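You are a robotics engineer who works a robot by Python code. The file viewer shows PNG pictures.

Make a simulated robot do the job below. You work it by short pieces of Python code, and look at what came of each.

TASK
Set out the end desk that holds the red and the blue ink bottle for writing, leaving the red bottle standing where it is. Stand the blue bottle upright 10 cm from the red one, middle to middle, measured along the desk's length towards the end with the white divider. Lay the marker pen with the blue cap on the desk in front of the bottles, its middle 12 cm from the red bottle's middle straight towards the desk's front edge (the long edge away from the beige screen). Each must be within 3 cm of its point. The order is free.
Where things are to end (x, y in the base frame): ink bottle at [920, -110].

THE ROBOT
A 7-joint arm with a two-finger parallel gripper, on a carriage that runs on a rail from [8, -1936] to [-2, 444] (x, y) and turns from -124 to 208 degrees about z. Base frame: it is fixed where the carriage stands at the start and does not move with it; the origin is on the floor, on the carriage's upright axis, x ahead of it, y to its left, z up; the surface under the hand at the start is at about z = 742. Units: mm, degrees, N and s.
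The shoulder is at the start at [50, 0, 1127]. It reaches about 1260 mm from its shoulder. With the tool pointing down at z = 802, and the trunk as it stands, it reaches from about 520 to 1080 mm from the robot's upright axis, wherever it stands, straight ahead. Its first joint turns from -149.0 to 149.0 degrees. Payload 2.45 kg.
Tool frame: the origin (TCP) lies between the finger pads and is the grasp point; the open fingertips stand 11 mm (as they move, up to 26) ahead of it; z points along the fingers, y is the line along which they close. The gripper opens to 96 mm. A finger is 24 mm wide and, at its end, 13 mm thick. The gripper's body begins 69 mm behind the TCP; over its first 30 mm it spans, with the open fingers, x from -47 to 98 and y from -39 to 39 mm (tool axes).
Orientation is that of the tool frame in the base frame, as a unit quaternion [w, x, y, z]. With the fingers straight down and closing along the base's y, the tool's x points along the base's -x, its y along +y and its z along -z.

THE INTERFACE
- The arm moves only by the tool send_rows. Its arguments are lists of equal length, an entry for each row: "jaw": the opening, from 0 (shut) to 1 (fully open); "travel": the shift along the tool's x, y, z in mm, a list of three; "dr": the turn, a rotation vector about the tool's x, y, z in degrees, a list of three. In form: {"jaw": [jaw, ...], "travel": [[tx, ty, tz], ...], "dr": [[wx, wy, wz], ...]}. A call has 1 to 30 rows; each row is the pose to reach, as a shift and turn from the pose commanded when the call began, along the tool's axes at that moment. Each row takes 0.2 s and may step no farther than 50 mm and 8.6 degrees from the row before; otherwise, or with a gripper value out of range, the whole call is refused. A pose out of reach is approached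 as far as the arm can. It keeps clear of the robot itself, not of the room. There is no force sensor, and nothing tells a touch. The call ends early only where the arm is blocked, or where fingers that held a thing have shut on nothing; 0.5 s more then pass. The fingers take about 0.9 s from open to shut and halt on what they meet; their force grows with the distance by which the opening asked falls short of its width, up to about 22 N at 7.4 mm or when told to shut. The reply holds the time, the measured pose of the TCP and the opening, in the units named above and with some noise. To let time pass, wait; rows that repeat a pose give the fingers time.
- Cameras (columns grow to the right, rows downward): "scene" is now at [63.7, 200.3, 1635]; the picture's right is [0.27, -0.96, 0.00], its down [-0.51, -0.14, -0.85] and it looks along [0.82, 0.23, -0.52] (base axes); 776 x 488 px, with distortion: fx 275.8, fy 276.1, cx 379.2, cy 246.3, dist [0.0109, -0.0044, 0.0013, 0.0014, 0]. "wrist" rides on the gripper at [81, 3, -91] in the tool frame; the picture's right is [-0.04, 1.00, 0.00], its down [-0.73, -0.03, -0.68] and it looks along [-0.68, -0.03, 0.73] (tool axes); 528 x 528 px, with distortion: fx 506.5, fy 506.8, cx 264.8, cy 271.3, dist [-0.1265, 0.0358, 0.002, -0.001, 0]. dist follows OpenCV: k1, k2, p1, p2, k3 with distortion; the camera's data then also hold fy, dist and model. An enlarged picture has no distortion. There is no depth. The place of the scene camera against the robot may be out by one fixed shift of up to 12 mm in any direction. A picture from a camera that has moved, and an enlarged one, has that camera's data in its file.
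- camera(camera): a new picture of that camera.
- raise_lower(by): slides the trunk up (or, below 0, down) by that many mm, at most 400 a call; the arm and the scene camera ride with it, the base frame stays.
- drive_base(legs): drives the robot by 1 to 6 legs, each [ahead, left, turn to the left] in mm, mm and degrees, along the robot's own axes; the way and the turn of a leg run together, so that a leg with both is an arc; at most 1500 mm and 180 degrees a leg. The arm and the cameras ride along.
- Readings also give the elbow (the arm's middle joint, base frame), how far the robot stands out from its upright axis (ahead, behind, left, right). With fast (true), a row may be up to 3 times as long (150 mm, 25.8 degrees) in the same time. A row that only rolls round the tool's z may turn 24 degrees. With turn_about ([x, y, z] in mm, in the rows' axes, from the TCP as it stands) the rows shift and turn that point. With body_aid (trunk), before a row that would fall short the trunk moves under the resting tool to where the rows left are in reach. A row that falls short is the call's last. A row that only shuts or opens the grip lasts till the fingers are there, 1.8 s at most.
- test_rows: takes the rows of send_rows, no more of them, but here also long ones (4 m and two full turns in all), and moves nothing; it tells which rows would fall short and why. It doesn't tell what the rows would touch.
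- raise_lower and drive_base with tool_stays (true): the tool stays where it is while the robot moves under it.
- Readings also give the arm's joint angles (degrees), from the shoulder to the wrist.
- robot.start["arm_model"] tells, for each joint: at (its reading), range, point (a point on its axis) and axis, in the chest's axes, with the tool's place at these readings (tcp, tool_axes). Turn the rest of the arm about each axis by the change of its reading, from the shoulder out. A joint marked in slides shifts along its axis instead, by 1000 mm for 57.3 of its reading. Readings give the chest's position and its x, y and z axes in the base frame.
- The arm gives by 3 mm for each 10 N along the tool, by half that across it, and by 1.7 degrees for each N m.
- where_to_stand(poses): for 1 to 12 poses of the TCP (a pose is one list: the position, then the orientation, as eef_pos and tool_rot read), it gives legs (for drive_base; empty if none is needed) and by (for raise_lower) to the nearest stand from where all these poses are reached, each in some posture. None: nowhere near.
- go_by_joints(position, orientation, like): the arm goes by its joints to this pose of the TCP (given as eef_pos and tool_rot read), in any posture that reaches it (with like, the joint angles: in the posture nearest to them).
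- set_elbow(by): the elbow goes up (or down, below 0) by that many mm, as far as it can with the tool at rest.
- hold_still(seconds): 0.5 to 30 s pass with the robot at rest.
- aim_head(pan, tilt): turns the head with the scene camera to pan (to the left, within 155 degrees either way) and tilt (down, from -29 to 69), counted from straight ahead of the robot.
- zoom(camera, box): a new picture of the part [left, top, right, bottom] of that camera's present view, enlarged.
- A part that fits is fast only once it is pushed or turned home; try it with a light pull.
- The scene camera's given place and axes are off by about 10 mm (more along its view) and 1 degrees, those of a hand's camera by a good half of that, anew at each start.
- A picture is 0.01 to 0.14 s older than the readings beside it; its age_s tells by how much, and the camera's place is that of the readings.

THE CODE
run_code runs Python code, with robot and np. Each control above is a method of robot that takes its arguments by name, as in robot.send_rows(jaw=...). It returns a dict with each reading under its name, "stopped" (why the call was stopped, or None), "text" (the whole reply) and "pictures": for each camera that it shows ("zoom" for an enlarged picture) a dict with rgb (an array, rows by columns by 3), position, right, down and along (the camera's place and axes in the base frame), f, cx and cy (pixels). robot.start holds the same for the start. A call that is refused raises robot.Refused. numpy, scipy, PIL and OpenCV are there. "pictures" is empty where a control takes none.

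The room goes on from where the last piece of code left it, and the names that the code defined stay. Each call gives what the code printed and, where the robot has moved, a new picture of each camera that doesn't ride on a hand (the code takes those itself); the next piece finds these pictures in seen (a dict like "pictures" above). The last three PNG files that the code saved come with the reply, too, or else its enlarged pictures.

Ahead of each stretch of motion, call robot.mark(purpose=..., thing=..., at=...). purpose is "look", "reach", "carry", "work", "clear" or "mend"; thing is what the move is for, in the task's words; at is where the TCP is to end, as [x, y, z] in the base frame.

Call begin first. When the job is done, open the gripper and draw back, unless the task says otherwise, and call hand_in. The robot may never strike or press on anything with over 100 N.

Request:
begin()

```text
The code runs in /workdir/runs/start0.
clock: 0.0
eef_pos: [657.8, -33.7, 1002.8]
tool_rot: [0.0, 0.0, 1.0, 0.0]
finger_gap: 96.2
joint angles: [3.2, 98.6, 4.4, 4.6, 0.0, -98.6, -3.2]
elbow: [561.9, -27.3, 1202.8]
trunk travel left (down, up): [-632.0, 78.0]
robot x, y, heading: [-0.6, -0.3, 0.1]
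stands out: [706.0, 218.0, 655.0, 2146.0]
chest position: [0.6, 0.1, 1127.7]
chest axes: [[1.0, 0.0, 0.0], [0.0, 1.0, 0.0], [0.0, 0.0, 1.0]]
head pan, tilt: [15.5, 31.6]
at 0 s; pictures: scene
```

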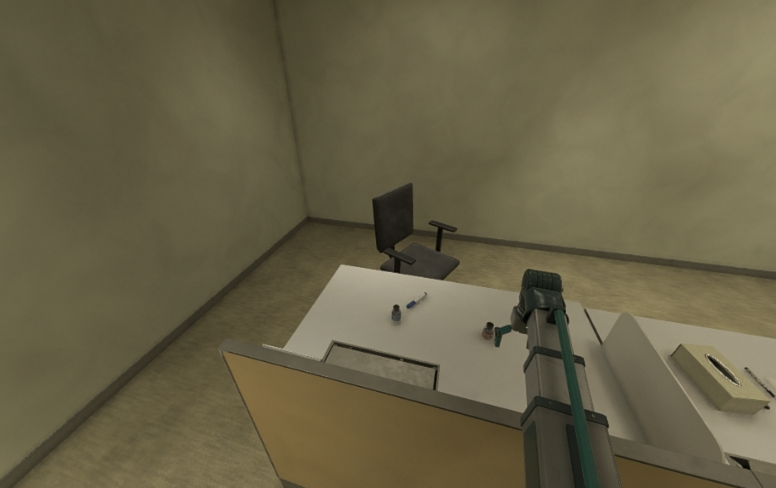

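```python
import json
print({k:v for k,v in robot.start.items() if k not in('pictures',)})
s=robot.start['pictures']['scene']
print({k:v for k,v in s.items() if k!='rgb'})
from PIL import Image
z1=robot.zoom(camera='scene',box=[370,270,470,345])['pictures']['zoom']
z2=robot.zoom(camera='scene',box=[450,290,550,365])['pictures']['zoom']
w=robot.camera(camera='wrist')['pictures']['wrist']
print({k:v for k,v in z1.items() if k!='rgb'},z1['rgb'].shape)
print({k:v for k,v in w.items() if k!='rgb'})
Image.fromarray(z1['rgb']).save('a.png');Image.fromarray(z2['rgb']).save('b.png');Image.fromarray(w['rgb']).save('c.png')
```

```text
{'stopped': None, 'text': 'clock: 0.0\neef_pos: [657.8, -33.7, 1002.8]\ntool_rot: [0.0, 0.0, 1.0, 0.0]\nfinger_gap: 96.2\njoint angles: [3.2, 98.6, 4.4, 4.6, 0.0, -98.6, -3.2]\nelbow: [561.9, -27.3, 1202.8]\ntrunk travel left (down, up): [-632.0, 78.0]\nrobot x, y, heading: [-0.6, -0.3, 0.1]\nstands out: [706.0, 218.0, 655.0, 2146.0]\nchest position: [0.6, 0.1, 1127.7]\nchest axes: [[1.0, 0.0, 0.0], [0.0, 1.0, 0.0], [0.0, 0.0, 1.0]]\nhead pan, tilt: [15.5, 31.6]', 'clock': 0.0, 'eef_pos': [657.8, -33.7, 1002.8], 'tool_rot': [0.0, 0.0, 1.0, 0.0], 'finger_gap': 96.2, 'joint angles': [3.2, 98.6, 4.4, 4.6, 0.0, -98.6, -3.2], 'elbow': [561.9, -27.3, 1202.8], 'trunk travel left (down, up)': [-632.0, 78.0], 'robot x, y, heading': [-0.6, -0.3, 0.1], 'stands out': [706.0, 218.0, 655.0, 2146.0], 'chest position': [0.6, 0.1, 1127.7], 'chest axes': [[1.0, 0.0, 0.0], [0.0, 1.0, 0.0], [0.0, 0.0, 1.0]], 'head pan, tilt': [15.5, 31.6], 'arm_model': {'at': [3.18, 98.59, 4.38, 4.59, 0.0, -98.59, -3.18], 'range': [[-147.0, 147.0], [38.0, 138.0], [0.0, 17.0], [0.0, 17.0], [-164.0, 164.0], [-115.0, 115.0], [-172.0, 172.0]], 'point': [[50.0, 0.0, -130.0], [50.0, 0.0, 0.0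], [461.2, -22.8, 62.2], [560.0, -28.3, 77.2], [560.0, -28.3, 77.2], [658.7, -33.8, 92.1], [658.8, -33.8, 27.1]], 'axis': [[0.0, 0.0, -1.0], [-0.0555, -0.9985, 0.0], [0.9872, -0.0548, 0.1494], [0.9872, -0.0548, 0.1494], [0.9872, -0.0548, 0.1494], [-0.0555, -0.9985, 0.0], [0.0, -0.0001, -1.0]], 'slides': [False, False, True, True, False, False, False], 'tcp': [658.8, -33.8, -124.5], 'tool_axes': [[-1.0, 0.0001, 0.0], [0.0001, 1.0, -0.0001], [0.0, -0.0001, -1.0]]}}
{'position': array([  63.7,  200.3, 1635. ]), 'right': array([ 0.2678, -0.9635,  0.    ]), 'down': array([-0.5051, -0.1404, -0.8516]), 'along': array([ 0.8205,  0.228 , -0.5242]), 'f': 275.8, 'cx': 379.2, 'cy': 246.3, 'fy': 276.1, 'dist': array([ 0.0109, -0.0044,  0.0013,  0.0014,  0.    ]), 'model': 'radial', 'age_s': 0.03}
{'position': array([  63.7,  200.3, 1635. ]), 'right': array([ 0.2678, -0.9635,  0.    ]), 'down': array([-0.5051, -0.1404, -0.8516]), 'along': array([ 0.8205,  0.228 , -0.5242]), 'f': 1797.3, 'cx': 122.9, 'cy': -153.8, 'age_s': 0.03} (487, 776, 3)
{'position': array([ 577.7,  -28.4, 1092.9]), 'right': array([ 3.960e-02,  9.992e-01, -8.000e-04]), 'down': array([ 0.7333, -0.0285,  0.6792]), 'along': array([ 0.6787, -0.0275, -0.7339]), 'f': 506.5, 'cx': 264.8, 'cy': 271.3, 'fy': 506.8, 'dist': array([-0.1265,  0.0358,  0.002 , -0.001 ,  0.    ]), 'model': 'radial', 'age_s': 0.046}
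at 0 s; pictures: a.png, b.png, c.png
```

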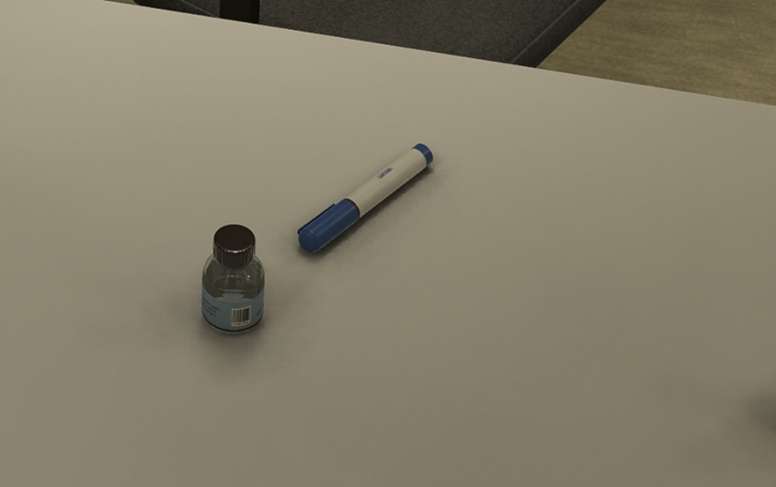

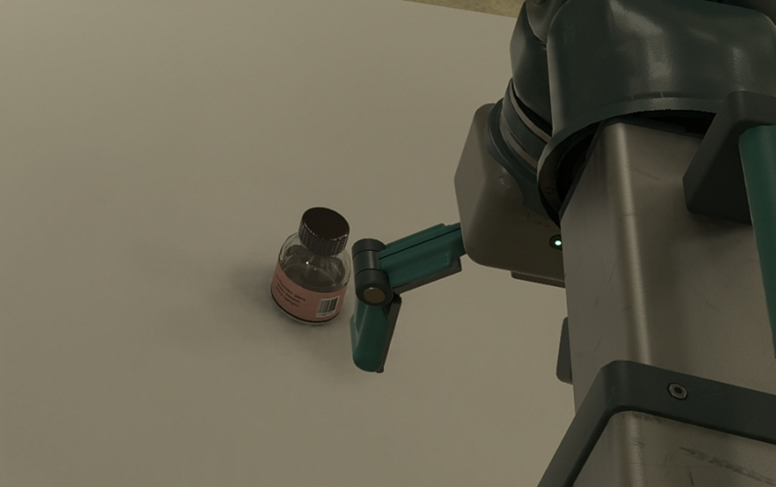

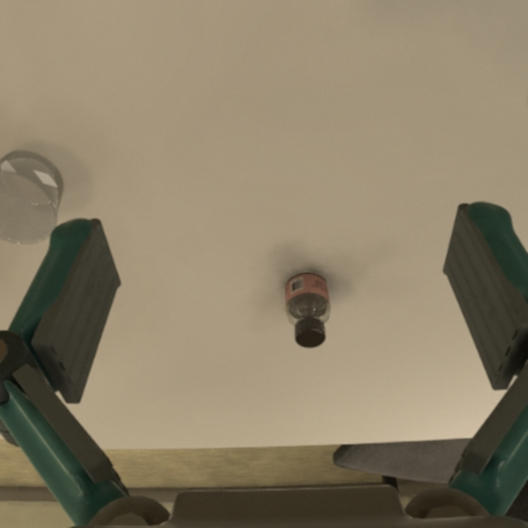

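```python
import cv2
def ray(c,u,v):
    if 'dist' in c:
        K=np.array([[c['f'],0,c['cx']],[0,c['fy'],c['cy']],[0,0,1]])
        p=cv2.undistortPoints(np.array([[[u,v]]],float),K,np.array(c['dist']))[0,0]
    else: p=[(u-c['cx'])/c['f'],(v-c['cy'])/c['f']]
    d=np.array(c['along'])+p[0]*np.array(c['right'])+p[1]*np.array(c['down'])
    return d/np.linalg.norm(d)
def onz(c,u,v,z):
    d=ray(c,u,v);o=np.array(c['position']);return o+d*(z-o[2])/d[2]
def tri(obs):
    A=np.zeros((3,3));b=np.zeros(3)
    for c,u,v in obs:
        d=ray(c,u,v);M=np.eye(3)-np.outer(d,d);A+=M;b+=M@np.array(c['position'])
    p=np.linalg.solve(A,b)
    return p,[np.linalg.norm(np.cross(p-c['position'],ray(c,u,v))) for c,u,v in obs]
def proj(c,p):
    q=np.array(p,float)-c['position'];x=q@c['right'];y=q@c['down'];z=q@c['along']
    if 'dist' in c:
        K=np.array([[c['f'],0,c['cx']],[0,c['fy'],c['cy']],[0,0,1]])
        return cv2.projectPoints(np.array([[x,y,z]]),np.zeros(3),np.zeros(3),K,np.array(c['dist']))[0][0,0]
    return np.array([c['cx']+c['f']*x/z,c['cy']+c['f']*y/z])
np.set_printoptions(precision=1,suppress=True)
print('red cap',tri([(z2,325,222),(w,310,336)]))
print('red base',onz(z2,306,297,742),onz(w,306,287,742))
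print('blue base',onz(z1,233,312,742), 'cap',onz(z1,234,237,800))
print('pen',onz(z1,305,243,751),onz(z1,427,151,751))
print('desk edge',onz(s,341,265,742),onz(s,580,303,742),onz(z1,110,0,742),onz(z1,775,104,742),onz(w,100,448,742),onz(w,460,438,742))
print('left edge',onz(s,284,346,742))
print('glass',onz(w,30,178,742))
z3=robot.zoom(camera='scene',box=[200,250,560,488])['pictures']['zoom']
z4=robot.zoom(camera='scene',box=[480,260,776,488])['pictures']['zoom']
z5=robot.zoom(camera='wrist',box=[240,240,380,380])['pictures']['zoom']
Image.fromarray(z3['rgb']).save('a.png');Image.fromarray(z4['rgb']).save('b.png');Image.fromarray(z5['rgb']).save('c.png')
```

```text
red cap (array([884.9,  -5.5, 837.4]), [np.float64(0.48441021941717266), np.float64(0.4844102194174366)])
red base [916.2 -15.3 742. ] [924.5  -2.3 742. ]
blue base [910.1 359.3 742. ] cap [919.7 362.6 800. ]
pen [977.4 323.7 751. ] [1095.2  254.7  751. ]
desk edge [1213.6  740.5  742. ] [1230.9 -435.2  742. ] [1223.3  533.7  742. ] [1231.4    4.5  742. ] [1240.9 -293.8  742. ] [1234.3  222.7  742. ]
left edge [651.1 748.1 742. ]
glass [ 789.2 -231.6  742. ]
at 0 s; pictures: a.png, b.png, c.png
```

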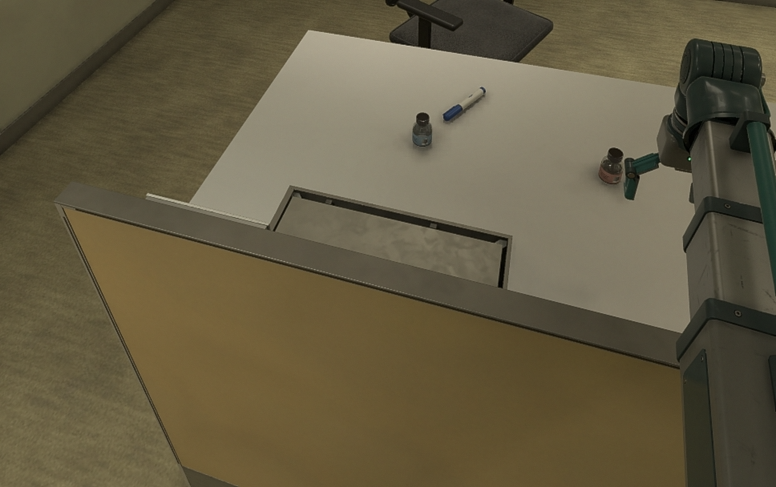

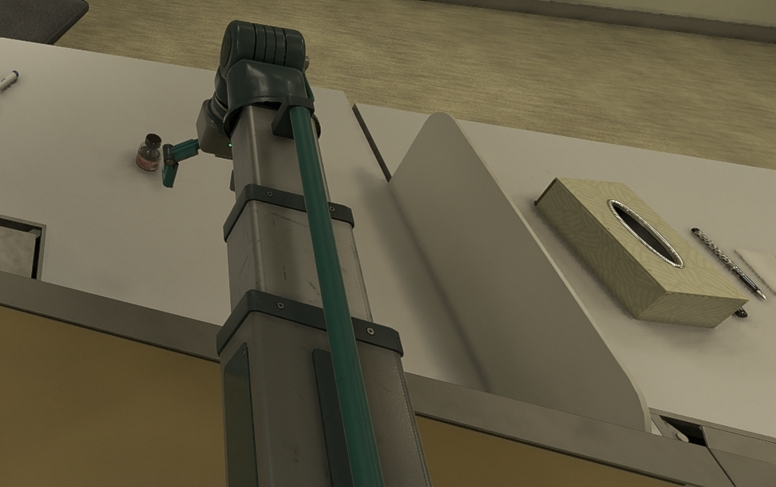

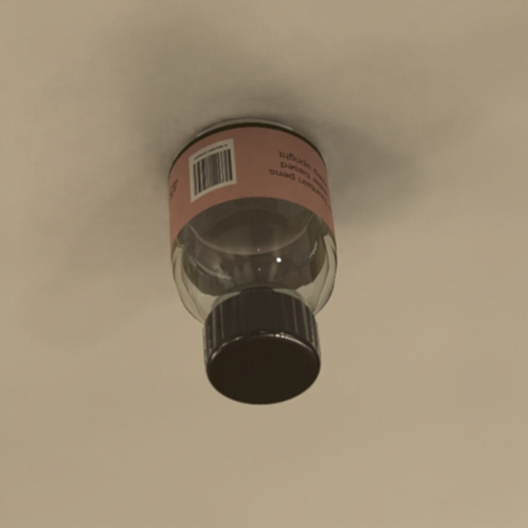

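```python
from scipy.spatial.transform import Rotation as R
def Rdown(yaw): return R.from_euler('z',yaw,degrees=True)*R.from_quat([0,1,0,0])
def wxyz(r): q=r.as_quat();return [float(q[3]),float(q[0]),float(q[1]),float(q[2])]
poses=[[912,360,772]+wxyz(Rdown(0)),[920,-110,772]+wxyz(Rdown(0)),[1036,289,755]+wxyz(Rdown(-30)),[1040,-10,755]+wxyz(Rdown(-90))]
print(robot.where_to_stand(poses=poses)['text'])
zs0=robot.zoom(camera='scene',box=[205,320,305,383])['pictures']['zoom']
zb0=robot.zoom(camera='scene',box=[375,285,440,330])['pictures']['zoom']
za=robot.zoom(camera='scene',box=[490,370,680,488])['pictures']['zoom']
Image.fromarray(zs0['rgb']).save('a.png');Image.fromarray(zb0['rgb']).save('b.png');Image.fromarray(za['rgb']).save('c.png')
for z in (950,1000,1050): print(z,onz(z3,55,202,z),onz(z3,72,184,z),onz(z3,676,368,z),onz(z3,680,330,z))
```

```text
legs: None
by: None
950 [455.5 804.2 950. ] [488.7 803.7 950. ] [457.3 -22.2 950. ] [502.7 -32.7 950. ]
1000 [ 426.9  760.1 1000. ] [ 457.7  759.6 1000. ] [ 428.5   -5.9 1000. ] [ 470.6  -15.7 1000. ]
1050 [ 398.3  716.  1050. ] [ 426.7  715.6 1050. ] [ 399.8   10.3 1050. ] [ 438.6    1.3 1050. ]
at 0 s; pictures: scene, a.png, b.png, c.png
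```

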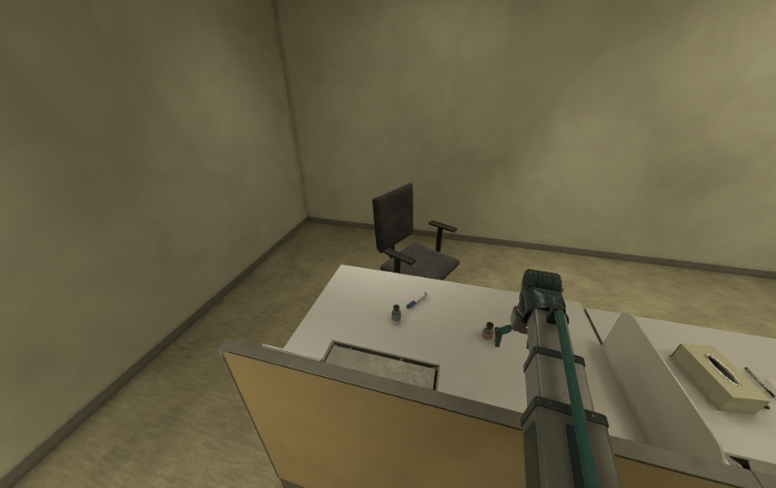

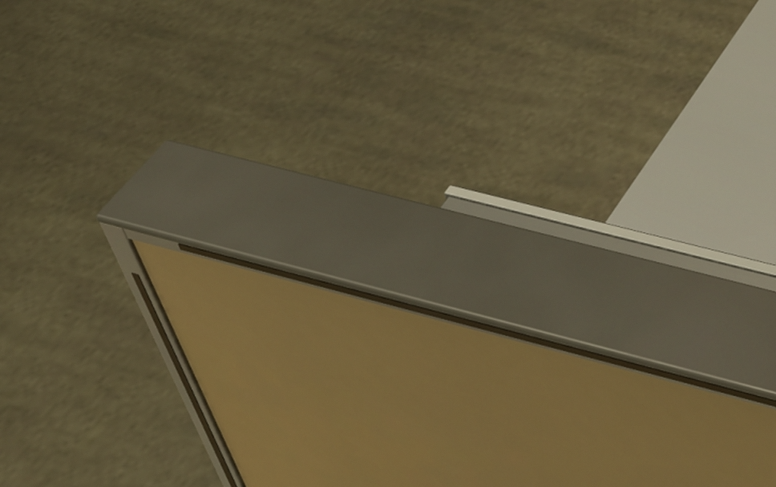

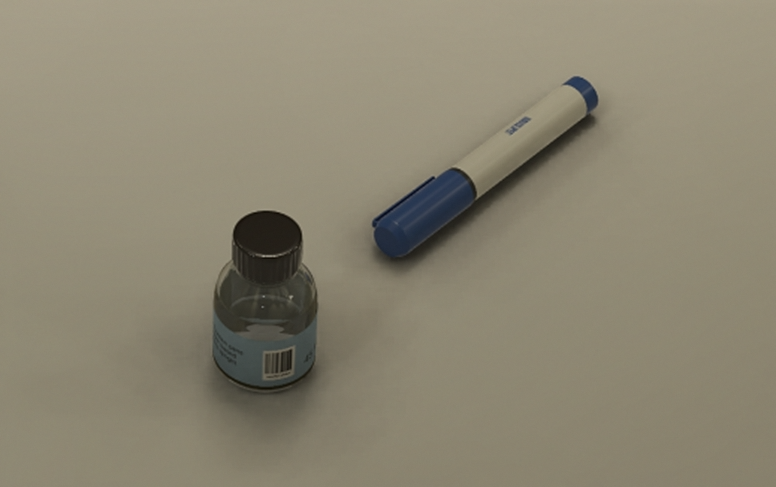

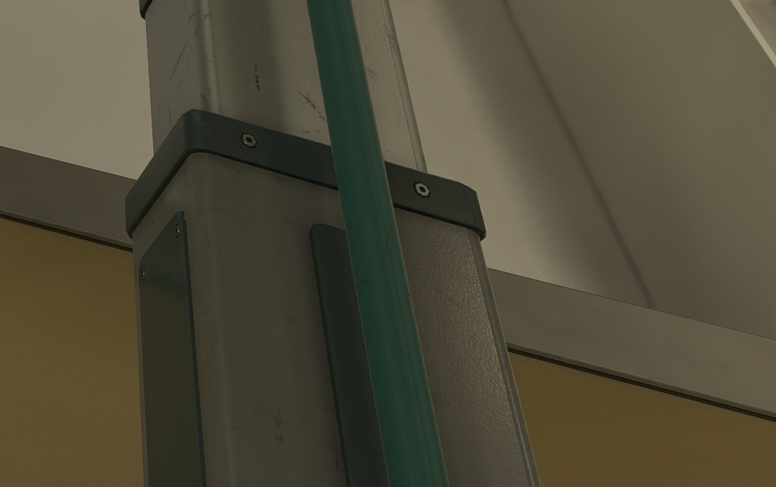

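```python
for p in poses: print(p,robot.where_to_stand(poses=[p])['text'])
print(robot.where_to_stand(poses=poses[:2])['text'])
print(robot.where_to_stand(poses=poses[2:])['text'])
P0=np.array(robot.start['eef_pos']);R0=Rdown(0)
def rel(P0,R0,p,r): return list(map(float,R0.inv().apply(np.array(p,float)-P0))), list(map(float,(R0.inv()*r).as_rotvec(degrees=True)))
for p,y in (([912,360,772],0),([920,-110,772],0),([1036,289,755],-30),([1040,-10,755],-90),([1036,149,755-78],-30),([1040,-150,755-78],-90)):
    t,d=rel(P0,R0,p,Rdown(y))
    print(p,robot.test_rows(jaw=[1],travel=[t],dr=[d])['text'])
```

```text
[912, 360, 772, 0.0, 0.0, 1.0, 0.0] legs: [[-1.0, 229.2, 0.0]]
by: -100.0
[920, -110, 772, 0.0, 0.0, 1.0, 0.0] legs: []
by: -100.0
[1036, 289, 755, 0.0, 0.25881904510252074, 0.9659258262890683, 0.0] legs: None
by: None
[1040, -10, 755, 0.0, 0.7071067811865475, 0.7071067811865476, 0.0] legs: None
by: None
legs: []
by: -100.0
legs: None
by: None
[912, 360, 772] every row is in reach
[920, -110, 772] every row is in reach
[1036, 289, 755] every row is in reach
[1040, -10, 755] every row is in reach
[1036, 149, 677] every row is in reach
[1040, -150, 677] every row is in reach
at 0 s; pictures: scene
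```

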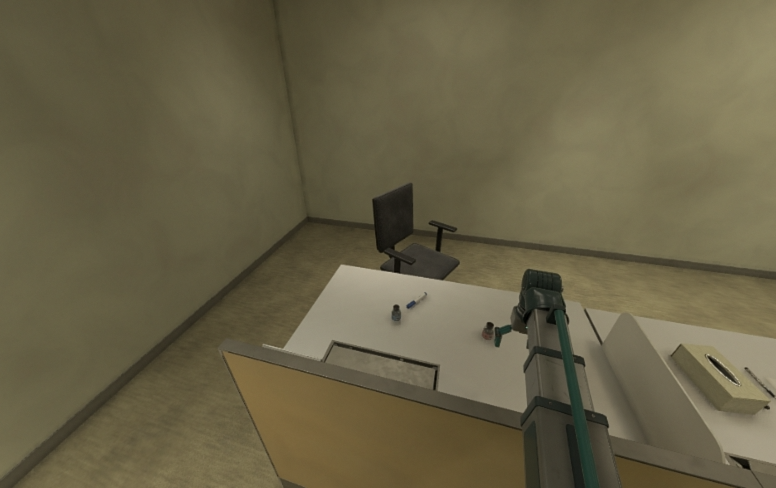

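```python
robot.mark(purpose='reach',thing='blue ink bottle',at=[912,360,775])
r=robot.raise_lower(by=77);print(r['text'])
r=robot.drive_base(legs=[[0,140,0]]);print(r['text'])
s2=robot.camera(camera='scene')['pictures']['scene']
def zoomat(cam,c,p,hw,hh=None):
    u,v=proj(c,p);hh=hh or (hw*488/776 if cam=='scene' else hw)
    return robot.zoom(camera=cam,box=[int(u-hw),int(v-hh),int(u+hw),int(v+hh)])['pictures']['zoom']
zs1=zoomat('scene',s2,[450,700,1010],50)
zb1=zoomat('scene',s2,[980,320,765],36)
zr1=zoomat('scene',s2,[900,-80,765],60)
def sv(*a):
    for n,c in zip('abc',a): Image.fromarray(c['rgb']).save(n+'.png')
sv(zs1,zb1,zr1)
```

```text
clock: 1.4
eef_pos: [659.4, -33.4, 1078.2]
tool_rot: [0.0, 0.0, 1.0, 0.0]
finger_gap: 96.2
joint angles: [3.2, 98.6, 4.4, 4.6, 0.0, -98.6, -3.2]
elbow: [558.6, -30.7, 1277.4]
trunk travel left (down, up): [-709.0, 1.0]
robot x, y, heading: [-0.6, -0.3, 0.1]
stands out: [706.0, 219.0, 655.0, 2146.0]
chest position: [1.0, 0.2, 1202.6]
chest axes: [[1.0, 0.0, 0.0], [0.0, 1.0, 0.0], [0.0, 0.0, 1.0]]
head pan, tilt: [15.5, 31.6]
clock: 3.0
eef_pos: [658.1, 107.9, 1080.3]
tool_rot: [0.0, -0.001, 1.0, 0.0]
finger_gap: 96.2
joint angles: [3.2, 98.7, 4.4, 4.6, 0.0, -98.7, -3.2]
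elbow: [560.4, 112.8, 1283.7]
trunk travel left (down, up): [-707.0, 3.0]
robot x, y, heading: [-0.1, 141.5, -0.1]
stands out: [706.0, 218.0, 514.0, 2286.0]
chest position: [-0.4, 140.4, 1202.2]
chest axes: [[1.0, 0.0024, -0.0002], [-0.0024, 1.0, -0.0002], [0.0002, 0.0002, 1.0]]
head pan, tilt: [15.5, 31.6]
at 3 s; pictures: scene, a.png, b.png, c.png
```

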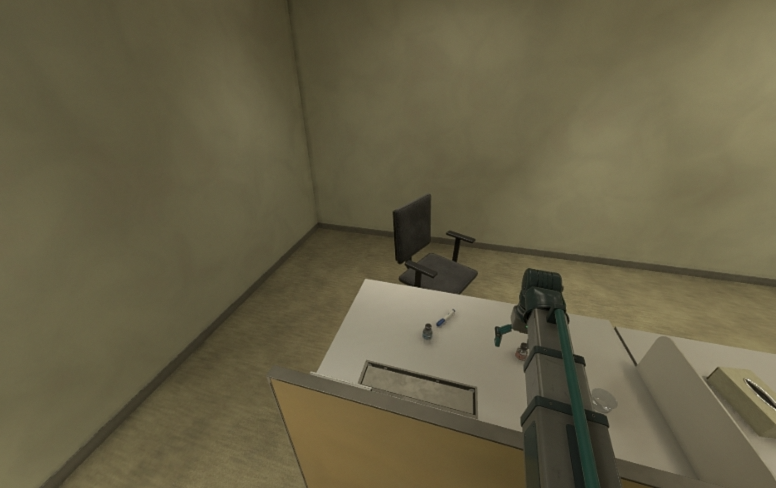

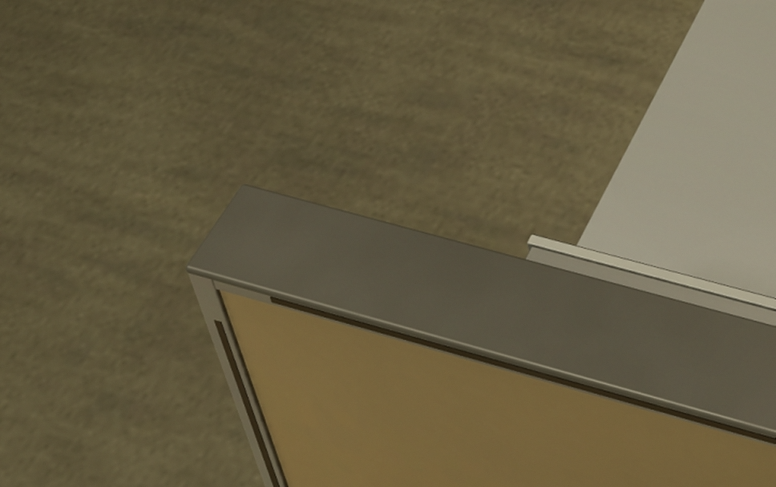

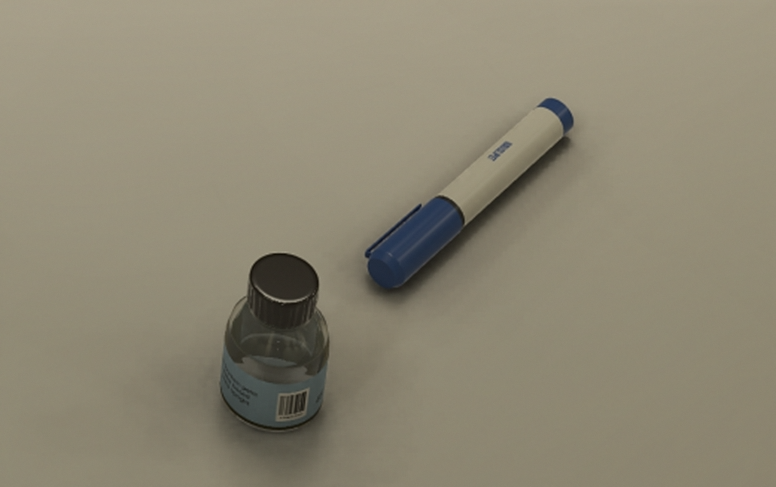

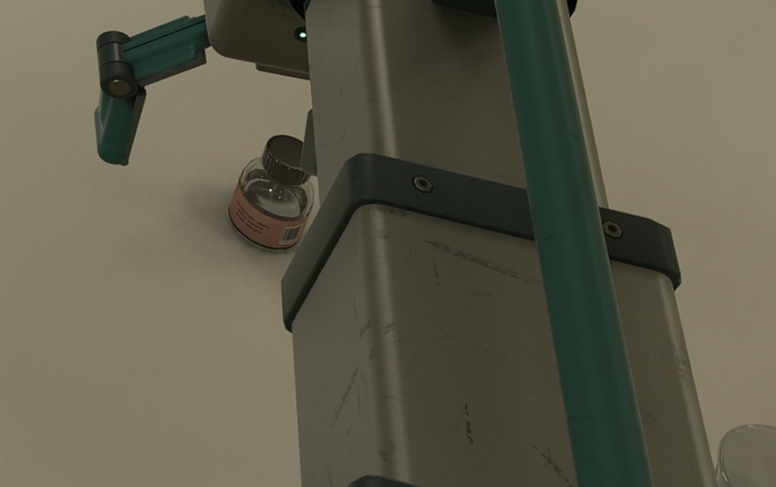

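```python
print('screen near',tri([(zs0,98,215),(zs1,187,267)]))
print('screen far',tri([(zs0,167,142),(zs1,244,184)]))
print('white thing',tri([(zs0,451,185),(zs1,532,235)]))
print('cap top',tri([(zb0,267,234),(zb1,284,277)]))
print('barcode',tri([(zb0,279,363),(zb1,291,405)]))
print('pen logo',tri([(zb0,518,125),(zb1,500,151)]))
print('pen cap end',tri([(zb0,390,240),(zb1,384,272)]))
print('desk corner',tri([(s,341,264.5),(s2,365,279)]))
w2=robot.camera(camera='wrist')['pictures']['wrist']
zc=robot.zoom(camera='scene',box=[290,340,490,466])['pictures']['zoom']
sv(w2,zc)
print({k:v for k,v in s2.items() if k!='rgb'})
```

```text
screen near (array([444.3, 788.8, 970.4]), [np.float64(0.2205382745610585), np.float64(0.2205382745610477)])
screen far (array([480.5, 789.2, 969.6]), [np.float64(0.36822180696575163), np.float64(0.3682218069657981)])
white thing (array([490.9, 670.4, 970.9]), [np.float64(0.19883885860771733), np.float64(0.19883885860776998)])
cap top (array([922.1, 362.7, 797.5]), [np.float64(0.5556397667780506), np.float64(0.5556397667779063)])
barcode (array([905.9, 352.7, 744.7]), [np.float64(0.02268491056057707), np.float64(0.022684910560527016)])
pen logo (array([1066.4,  281.2,  748.9]), [np.float64(0.3326092502094624), np.float64(0.33260925020942805)])
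pen cap end (array([991.5, 323.4, 739.4]), [np.float64(0.20851532802445197), np.float64(0.2085153280242252)])
desk corner (array([1253.5,  759.4,  713.9]), [np.float64(0.6009530318604807), np.float64(0.6009530318603236)])
{'position': array([  63.3,  340.7, 1710.4]), 'right': array([ 0.3, -1. ,  0. ]), 'down': array([-0.5, -0.1, -0.9]), 'along': array([ 0.8,  0.2, -0.5]), 'f': 275.8, 'cx': 379.2, 'cy': 246.3, 'fy': 276.1, 'dist': array([ 0., -0.,  0.,  0.,  0.]), 'model': 'radial', 'age_s': 0.04}
at 3 s; pictures: a.png, b.png
```

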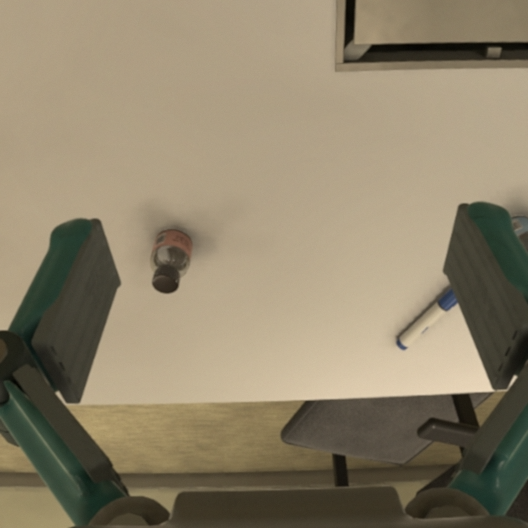

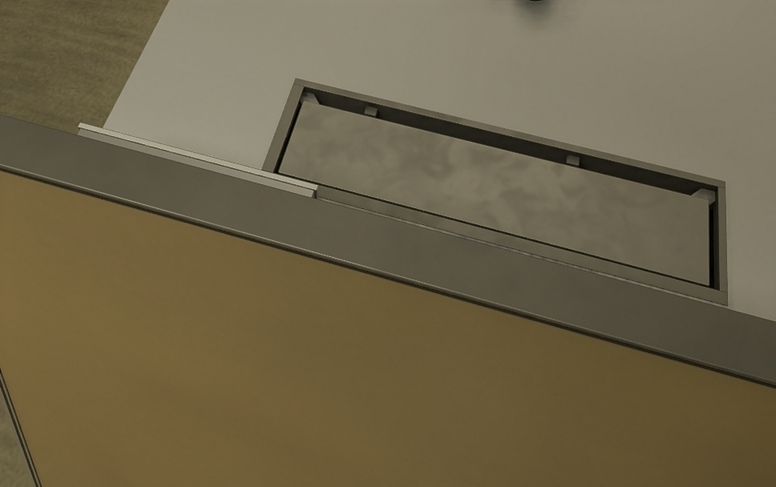

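```python
from scipy.interpolate import PchipInterpolator
from scipy.spatial.transform import Slerp
last=r
def cur():
    q=last['tool_rot'];return np.array(last['eef_pos'],float),R.from_quat([q[1],q[2],q[3],q[0]])
JAW=1.0
def plan(way,rot,jaw=None,step=36,blend=40,rspan=(0,1),jspan=(0,1)):
    P,Q=cur();pts=[P]+[np.array(p,float) for p in way]
    dense=[pts[0]]
    for i in range(1,len(pts)-1):
        a,b,c=pts[i-1],pts[i],pts[i+1]
        la,lc=np.linalg.norm(a-b),np.linalg.norm(c-b)
        A=b+(a-b)/la*min(blend,la*.5);C=b+(c-b)/lc*min(blend,lc*.5)
        dense+=[(1-t)**2*A+2*t*(1-t)*b+t*t*C for t in np.linspace(0,1,15)]
    dense.append(pts[-1]);dense=np.array(dense)
    sarr=np.r_[0,np.cumsum(np.linalg.norm(np.diff(dense,axis=0),axis=1))];L=sarr[-1]
    rv=(Q.inv()*rot).as_rotvec(degrees=True)
    j1=JAW if jaw is None else jaw
    for n in range(2,31):
        k=np.arange(n)+.5;v=np.minimum(1,np.minimum(k,n-k)/2.5);u=np.cumsum(v)/v.sum()
        ps=np.array([np.interp(u*L,sarr,dense[:,i]) for i in range(3)]).T
        ur=np.clip((u-rspan[0])/(rspan[1]-rspan[0]),0,1);uj=np.clip((u-jspan[0])/(jspan[1]-jspan[0]),0,1)
        if np.max(np.diff(np.r_[0,u]))*L<=step and np.max(np.diff(np.r_[0,ur]))*np.linalg.norm(rv)<=8: break
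    return dict(jaw=[float(JAW+(j1-JAW)*x) for x in uj],travel=[list(map(float,Q.inv().apply(p-P))) for p in ps],dr=[list(map(float,rv*x)) for x in ur]),j1
def go(way,rot,jaw=None,**k):
    global last,JAW
    rows,j1=plan(way,rot,jaw,**k)
    last=robot.send_rows(**rows);JAW=j1
    print(len(rows['jaw']),'rows',{k:last[k] for k in('stopped','eef_pos','tool_rot','finger_gap','chest position','joint angles')})
    return last
def grip(j):
    global last,JAW
    last=robot.send_rows(jaw=[j],travel=[[0,0,0]],dr=[[0,0,0]]);JAW=j
    print({k:last[k] for k in('stopped','eef_pos','tool_rot','finger_gap')})
print('red cap (wrist pair)',tri([(z5,263,369),(w2,165,284)]))
robot.mark(purpose='reach',thing='blue ink bottle',at=[915,362,772])
go([[895,372,875]],Rdown(-30),jaw=0.8,step=42)
w3=robot.camera(camera='wrist')['pictures']['wrist']
zw3=zoomat('wrist',w3,[915,362,775],110)
s3=robot.camera(camera='scene')['pictures']['scene']
sv(w3,zw3)
```

```text
red cap (wrist pair) (array([926.7,  -2.3, 805.3]), [np.float64(0.4817446991523909), np.float64(0.48174469915238866)])
13 rows {'stopped': None, 'eef_pos': [896.1, 372.5, 873.0], 'tool_rot': [0.002, 0.258, 0.966, -0.002], 'finger_gap': 78.0, 'chest position': [-0.5, 140.8, 1202.2], 'joint angles': [-15.3, 82.7, 12.0, 12.2, -0.3, -82.5, 45.4]}
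at 6 s; pictures: scene, a.png, b.png
```

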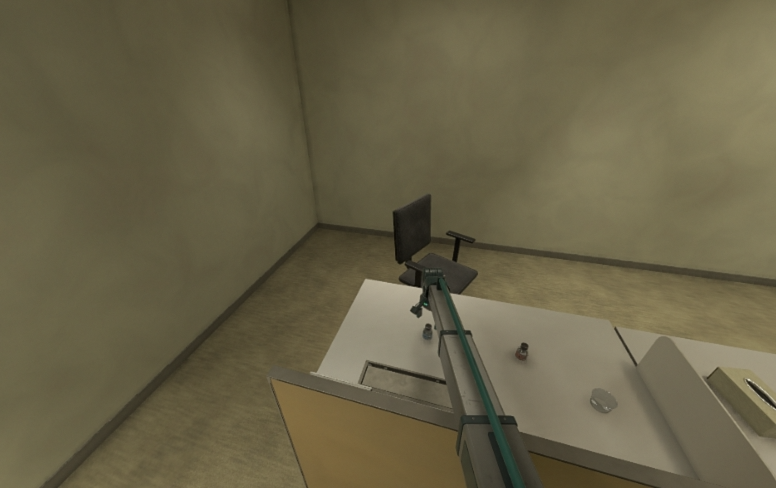

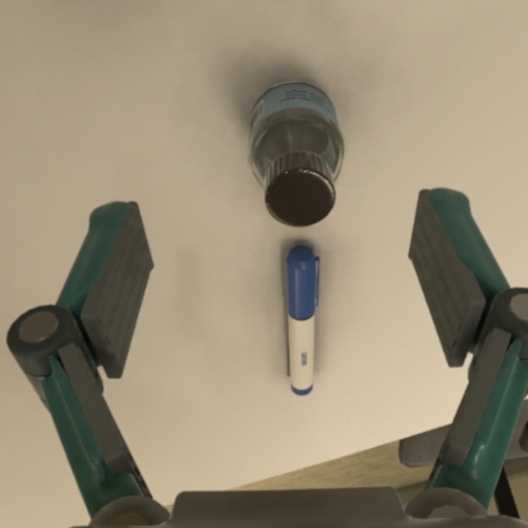

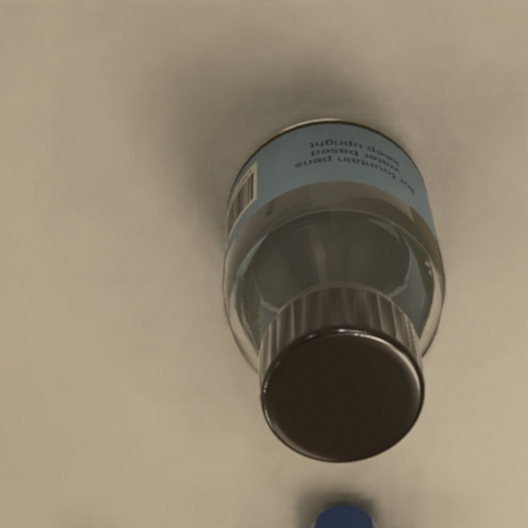

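```python
for z in (800,805,810,815): print(z,onz(zw3,342,394,z), np.linalg.norm(onz(zw3,261,394,z)-onz(zw3,424,394,z)), onz(zb1,284,277,z))
print('base near edge',onz(zw3,326,118,742))
print('width',onz(zw3,222,285,780),onz(zw3,445,275,780),np.linalg.norm(onz(zw3,222,285,780)-onz(zw3,445,275,780)))
print('pen',onz(w3,301,246,751),onz(w3,302,392,751), onz(w2,401,345,751))
print('pen tail',tri([(w3,302,390),(w2,401,345)]))
print('tcp px',proj(w3,last['eef_pos']))
print('glass',onz(s3,598,404,742),onz(s3,605,398,820))
zg=zoomat('scene',s3,[860,-120,770],70)
zp=zoomat('wrist',w3,[1036,289,750],100)
sv(zg,zp)
```

```text
800 [929.4 368.3 800. ] 27.30179255600275 [920.5 362.5 800. ]
805 [926.2 369.8 805. ] 26.461737400433474 [915.7 362.4 805. ]
810 [923.1 371.3 810. ] 25.62168224486414 [911.  362.2 810. ]
815 [919.9 372.8 815. ] 24.78162708929486 [906.3 362.1 815. ]
base near edge [909.3 379.4 742. ]
width [910.8 355.8 780. ] [929.9 389.6 780. ] 38.79727675111721
pen [988.7 337.9 751. ] [1112.7  268.8  751. ] [1102.4  270.6  751. ]
pen tail (array([1106.1,  271.4,  751.1]), [np.float64(2.4463080807927367), np.float64(2.4463080807929583)])
tcp px [262.1 267.1]
glass [ 782.9 -242.2  742. ] [ 753.2 -224.3  820. ]
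at 6 s; pictures: a.png, b.png
```

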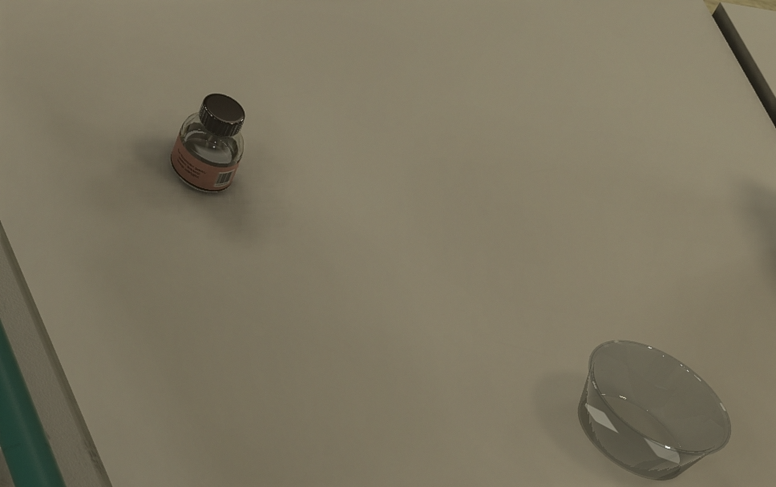

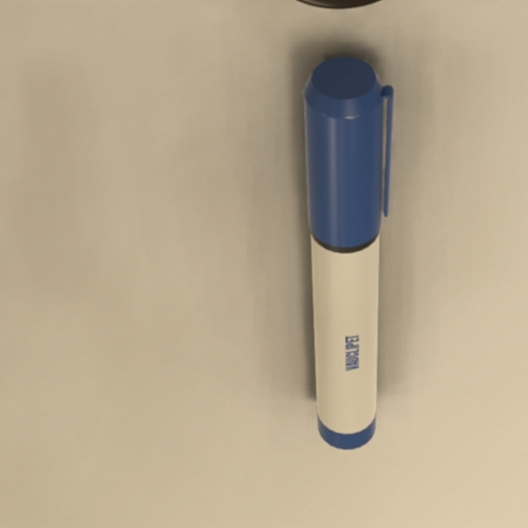

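```python
robot.mark(purpose='reach',thing='blue ink bottle',at=[920,367,773])
go([[920,367,835],[920,367,773]],Rdown(-30),step=28,blend=20)
w4=robot.camera(camera='wrist')['pictures']['wrist']
zs=zoomat('scene',s3,[920,367,790],45)
sv(w4,zs)
```

```text
7 rows {'stopped': None, 'eef_pos': [919.1, 366.2, 774.7], 'tool_rot': [-0.001, 0.258, 0.966, 0.003], 'finger_gap': 78.0, 'chest position': [-0.6, 140.8, 1202.2], 'joint angles': [-14.3, 76.7, 13.2, 13.4, 0.3, -76.6, 44.3]}
at 8 s; pictures: scene, a.png, b.png
```

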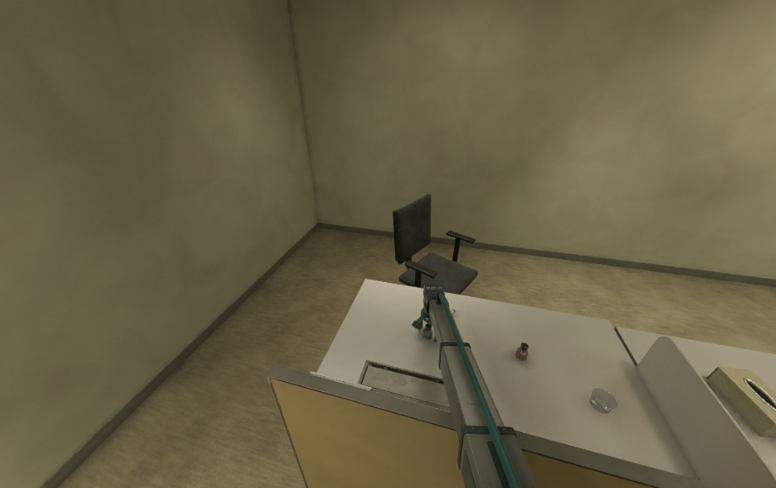

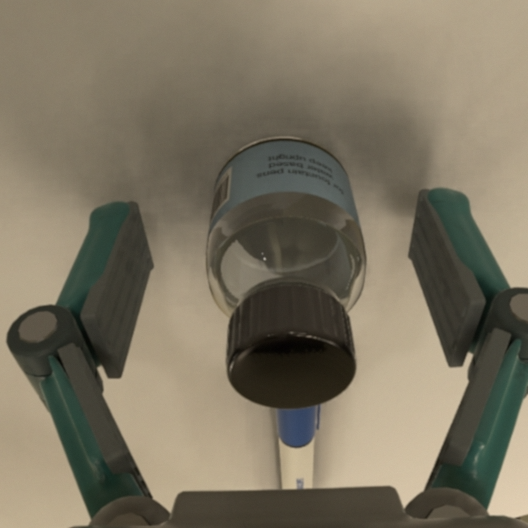

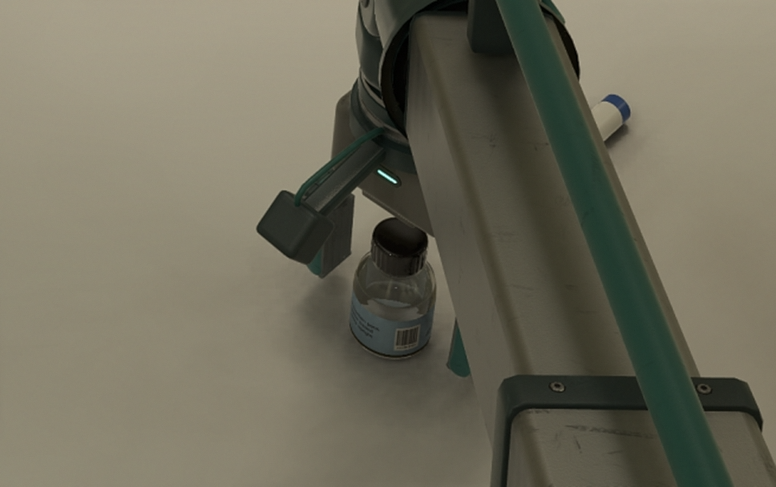

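```python
P,Q=cur()
c,e=tri([(zw3,342,394),(w4,291,371)]);print(c,e,Q.inv().apply(c-P))
c,e=tri([(zw3,326,118),(w4,281,136)]);print(c,e,Q.inv().apply(c-P))
# finger pad corners in tool axes, on planes y=+-39
for (u,v),y in (((135,202),-39),((154,265),-39),((120,377),-39),((421,191),39),((409,256),39),((449,366),39)):
    o=Q.inv().apply(w4['position']-P);d=Q.inv().apply(ray(w4,u-19,v));print(o+d*(y-o[1])/d[1])
```

```text
[929.4 368.6 800.3] [np.float64(0.3493577884041754), np.float64(0.3493577884040467)] [ -7.6   7.4 -25.5]
[913.  378.2 732.8] [np.float64(0.39390392686548165), np.float64(0.3939039268656213)] [11.1  7.1 42. ]
[  1.3 -39.   26. ]
[-23.5 -39.   27.1]
[-21.4 -39.  -16.6]
[ 4.6 39.  22.2]
[-19.2  39.   23.2]
[-12.1  39.  -22.2]
at 8 s; pictures: none, as the robot has not moved
```

```python
grip(0.28)
w5=robot.camera(camera='wrist')['pictures']['wrist']
Pg=cur()[0]
sv(w5)
```

```text
{'stopped': None, 'eef_pos': [919.5, 367.8, 773.2], 'tool_rot': [0.0, 0.257, 0.966, 0.002], 'finger_gap': 41.6}
at 9 s; pictures: scene, a.png
```

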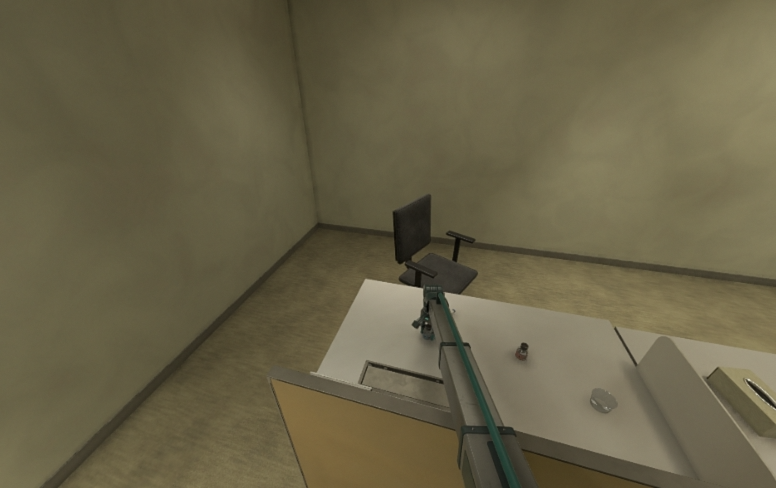

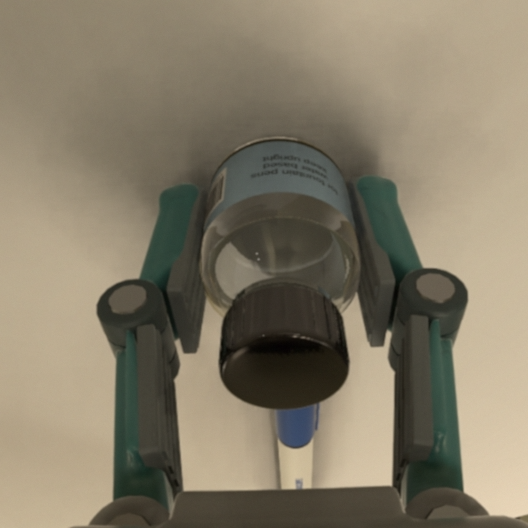

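```python
robot.mark(purpose='carry',thing='blue ink bottle',at=[920,-110,773])
go([[920,367,880],[920,-110,880],[920,-110,772.5]],Rdown(-30),step=30,blend=50)
w6=robot.camera(camera='wrist')['pictures']['wrist']
zs=zoomat('scene',s3,[920,-70,790],55)
sv(w6,zs)
```

```text
25 rows {'stopped': None, 'eef_pos': [917.4, -111.6, 772.9], 'tool_rot': [-0.001, 0.262, 0.965, -0.001], 'finger_gap': 41.6, 'chest position': [-0.6, 140.8, 1202.3], 'joint angles': [16.3, 76.8, 13.3, 13.5, -0.2, -76.9, 14.2]}
at 14 s; pictures: scene, a.png, b.png
```

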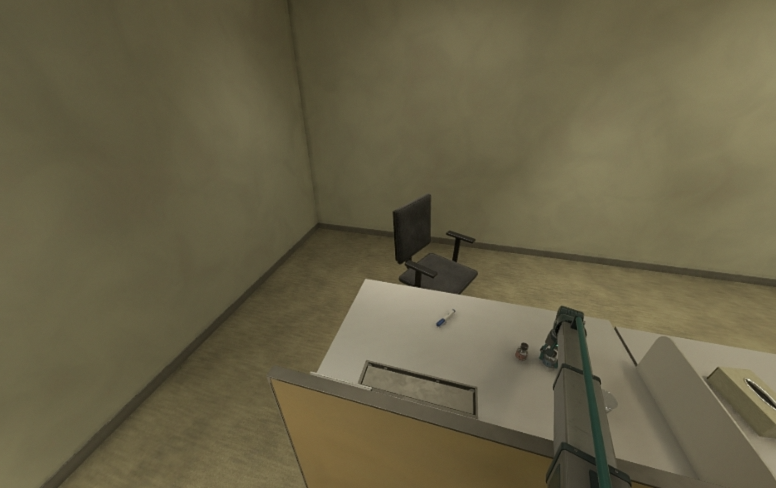

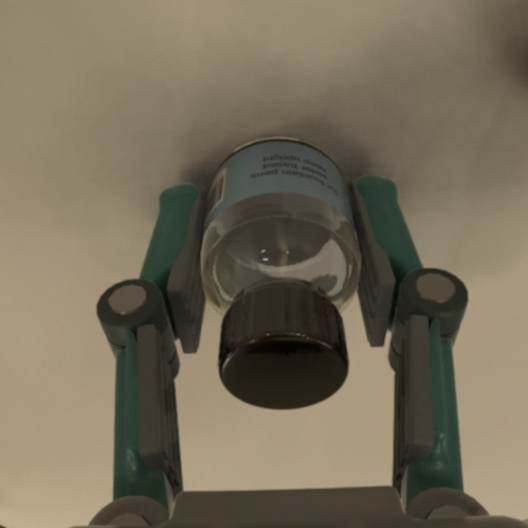

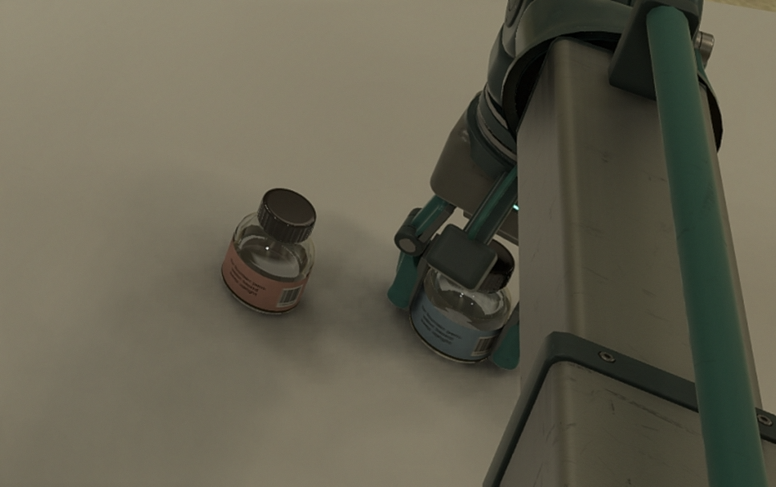

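```python
robot.mark(purpose='clear',thing='blue ink bottle',at=[918,-111,870])
grip(0.68)
robot.mark(purpose='reach',thing='marker pen with the blue cap',at=[1047,297,770])
P,_=cur()
go([[P[0],P[1],885],[1020,230,875],[1042,299,825]],Rdown(-30),jaw=0.5,step=40,blend=45,jspan=(0.4,0.9))
w7=robot.camera(camera='wrist')['pictures']['wrist']
zs=zoomat('scene',s3,[940,-60,770],50)
sv(w7,zs)
```

```text
{'stopped': None, 'eef_pos': [915.8, -109.6, 771.6], 'tool_rot': [0.0, 0.262, 0.965, -0.001], 'finger_gap': 65.4}
16 rows {'stopped': None, 'eef_pos': [1044.0, 298.3, 827.0], 'tool_rot': [-0.003, 0.258, 0.966, -0.001], 'finger_gap': 49.0, 'chest position': [-0.5, 140.8, 1202.2], 'joint angles': [-8.9, 81.0, 16.0, 16.1, -0.1, -81.5, 39.0]}
at 19 s; pictures: scene, a.png, b.png
```

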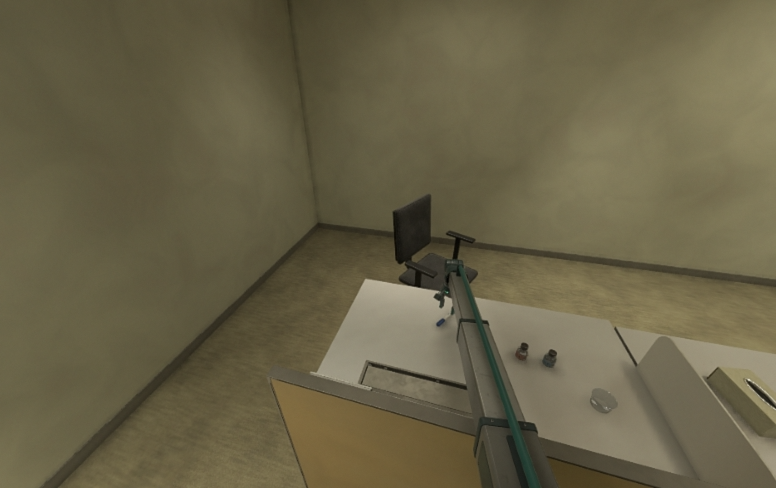

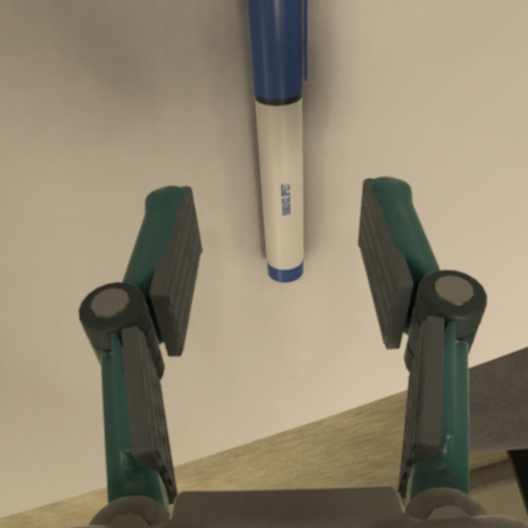

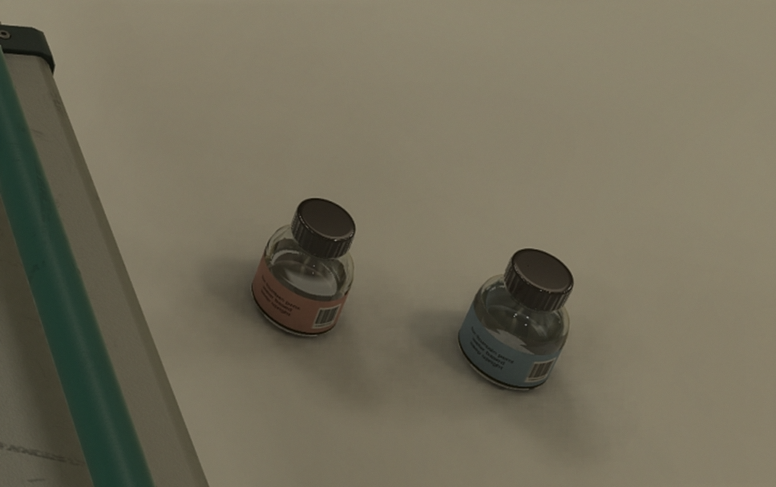

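```python
a=onz(zs,326,218,808);b=onz(zs,542,270,808);print('red',a,'blue',b,b-a)
zbott=zs
P,Q=cur()
for n,o in (('logo',[(zp,352,353),(w7,286,199.5)]),('ring top',[(zp,345,250),(w7,279,102)]),('tail ring',[(zp,347,433),(w7,285,269)])):
    c,e=tri(o);print(n,c,e,Q.inv().apply(c-P))
for z in (742,746,751):
    A=onz(zp,343,78,z);B=onz(zp,347,428,z);B2=onz(w7,285,270,z);print(z,A,B,B2,(A+B)/2,np.linalg.norm(A-B),Q.inv().apply((A+B)/2-P),np.linalg.norm(onz(w7,257,130,z)-onz(w7,303,128,z)))
t,d=rel(P,Q,[1050,297,768],Rdown(-30));print(robot.test_rows(jaw=[.5],travel=[t],dr=[d])['text'])
```

```text
red [916.7 -13.8 808. ] blue [ 911.8 -112.3  808. ] [ -4.9 -98.5   0. ]
logo [1074.4  290.6  753.8] [np.float64(0.9204734840155474), np.float64(0.9204734840156188)] [-30.5   8.7  73. ]
ring top [1038.9  308.8  753.3] [np.float64(0.7429575755944402), np.float64(0.742957575594625)] [ 9.3  6.8 73.7]
tail ring [1105.2  271.8  754.1] [np.float64(0.8972216967635575), np.float64(0.8972216967636154)] [-66.7   7.8  72.5]
742 [1000.4  331.6  742. ] [1119.4  265.5  742. ] [1115.   265.2  742. ] [1059.9  298.6  742. ] 136.1503959134424 [-14.1   8.4  84.9] 17.300683094361474
746 [997.2 333.2 746. ] [1114.1  268.3  746. ] [1111.8  267.   746. ] [1055.6  300.7  746. ] 133.68054746149798 [-9.3  8.2 80.9] 16.904786456046665
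751 [993.3 335.1 751. ] [1107.4  271.7  751. ] [1107.8  269.3  751. ] [1050.4  303.4  751. ] 130.59323689656722 [-3.4  7.9 76. ] 16.40991565815289
every row is in reach
at 19 s; pictures: scene
```

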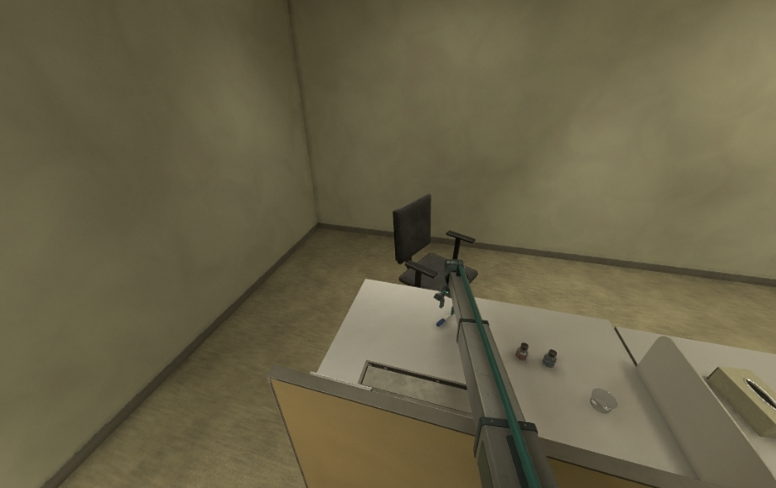

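```python
robot.mark(purpose='reach',thing='marker pen with the blue cap',at=[1047,299,770])
go([[1047,299,770.5]],Rdown(-30),step=22)
w8=robot.camera(camera='wrist')['pictures']['wrist']
if last['stopped'] is None and abs(last['eef_pos'][2]-770.5)<3: grip(0.05)
w9=robot.camera(camera='wrist')['pictures']['wrist']
zs=zoomat('scene',s3,[1047,299,770],40)
sv(w8,w9,zs)
```

```text
4 rows {'stopped': None, 'eef_pos': [1047.5, 299.8, 769.6], 'tool_rot': [0.0, 0.258, 0.966, 0.001], 'finger_gap': 49.0, 'chest position': [-0.6, 140.8, 1202.2], 'joint angles': [-8.8, 77.9, 16.3, 16.5, 0.0, -77.8, 38.9]}
{'stopped': None, 'eef_pos': [1047.6, 299.7, 769.2], 'tool_rot': [0.001, 0.258, 0.966, 0.0], 'finger_gap': 16.4}
at 21 s; pictures: scene, a.png, b.png, c.png
```

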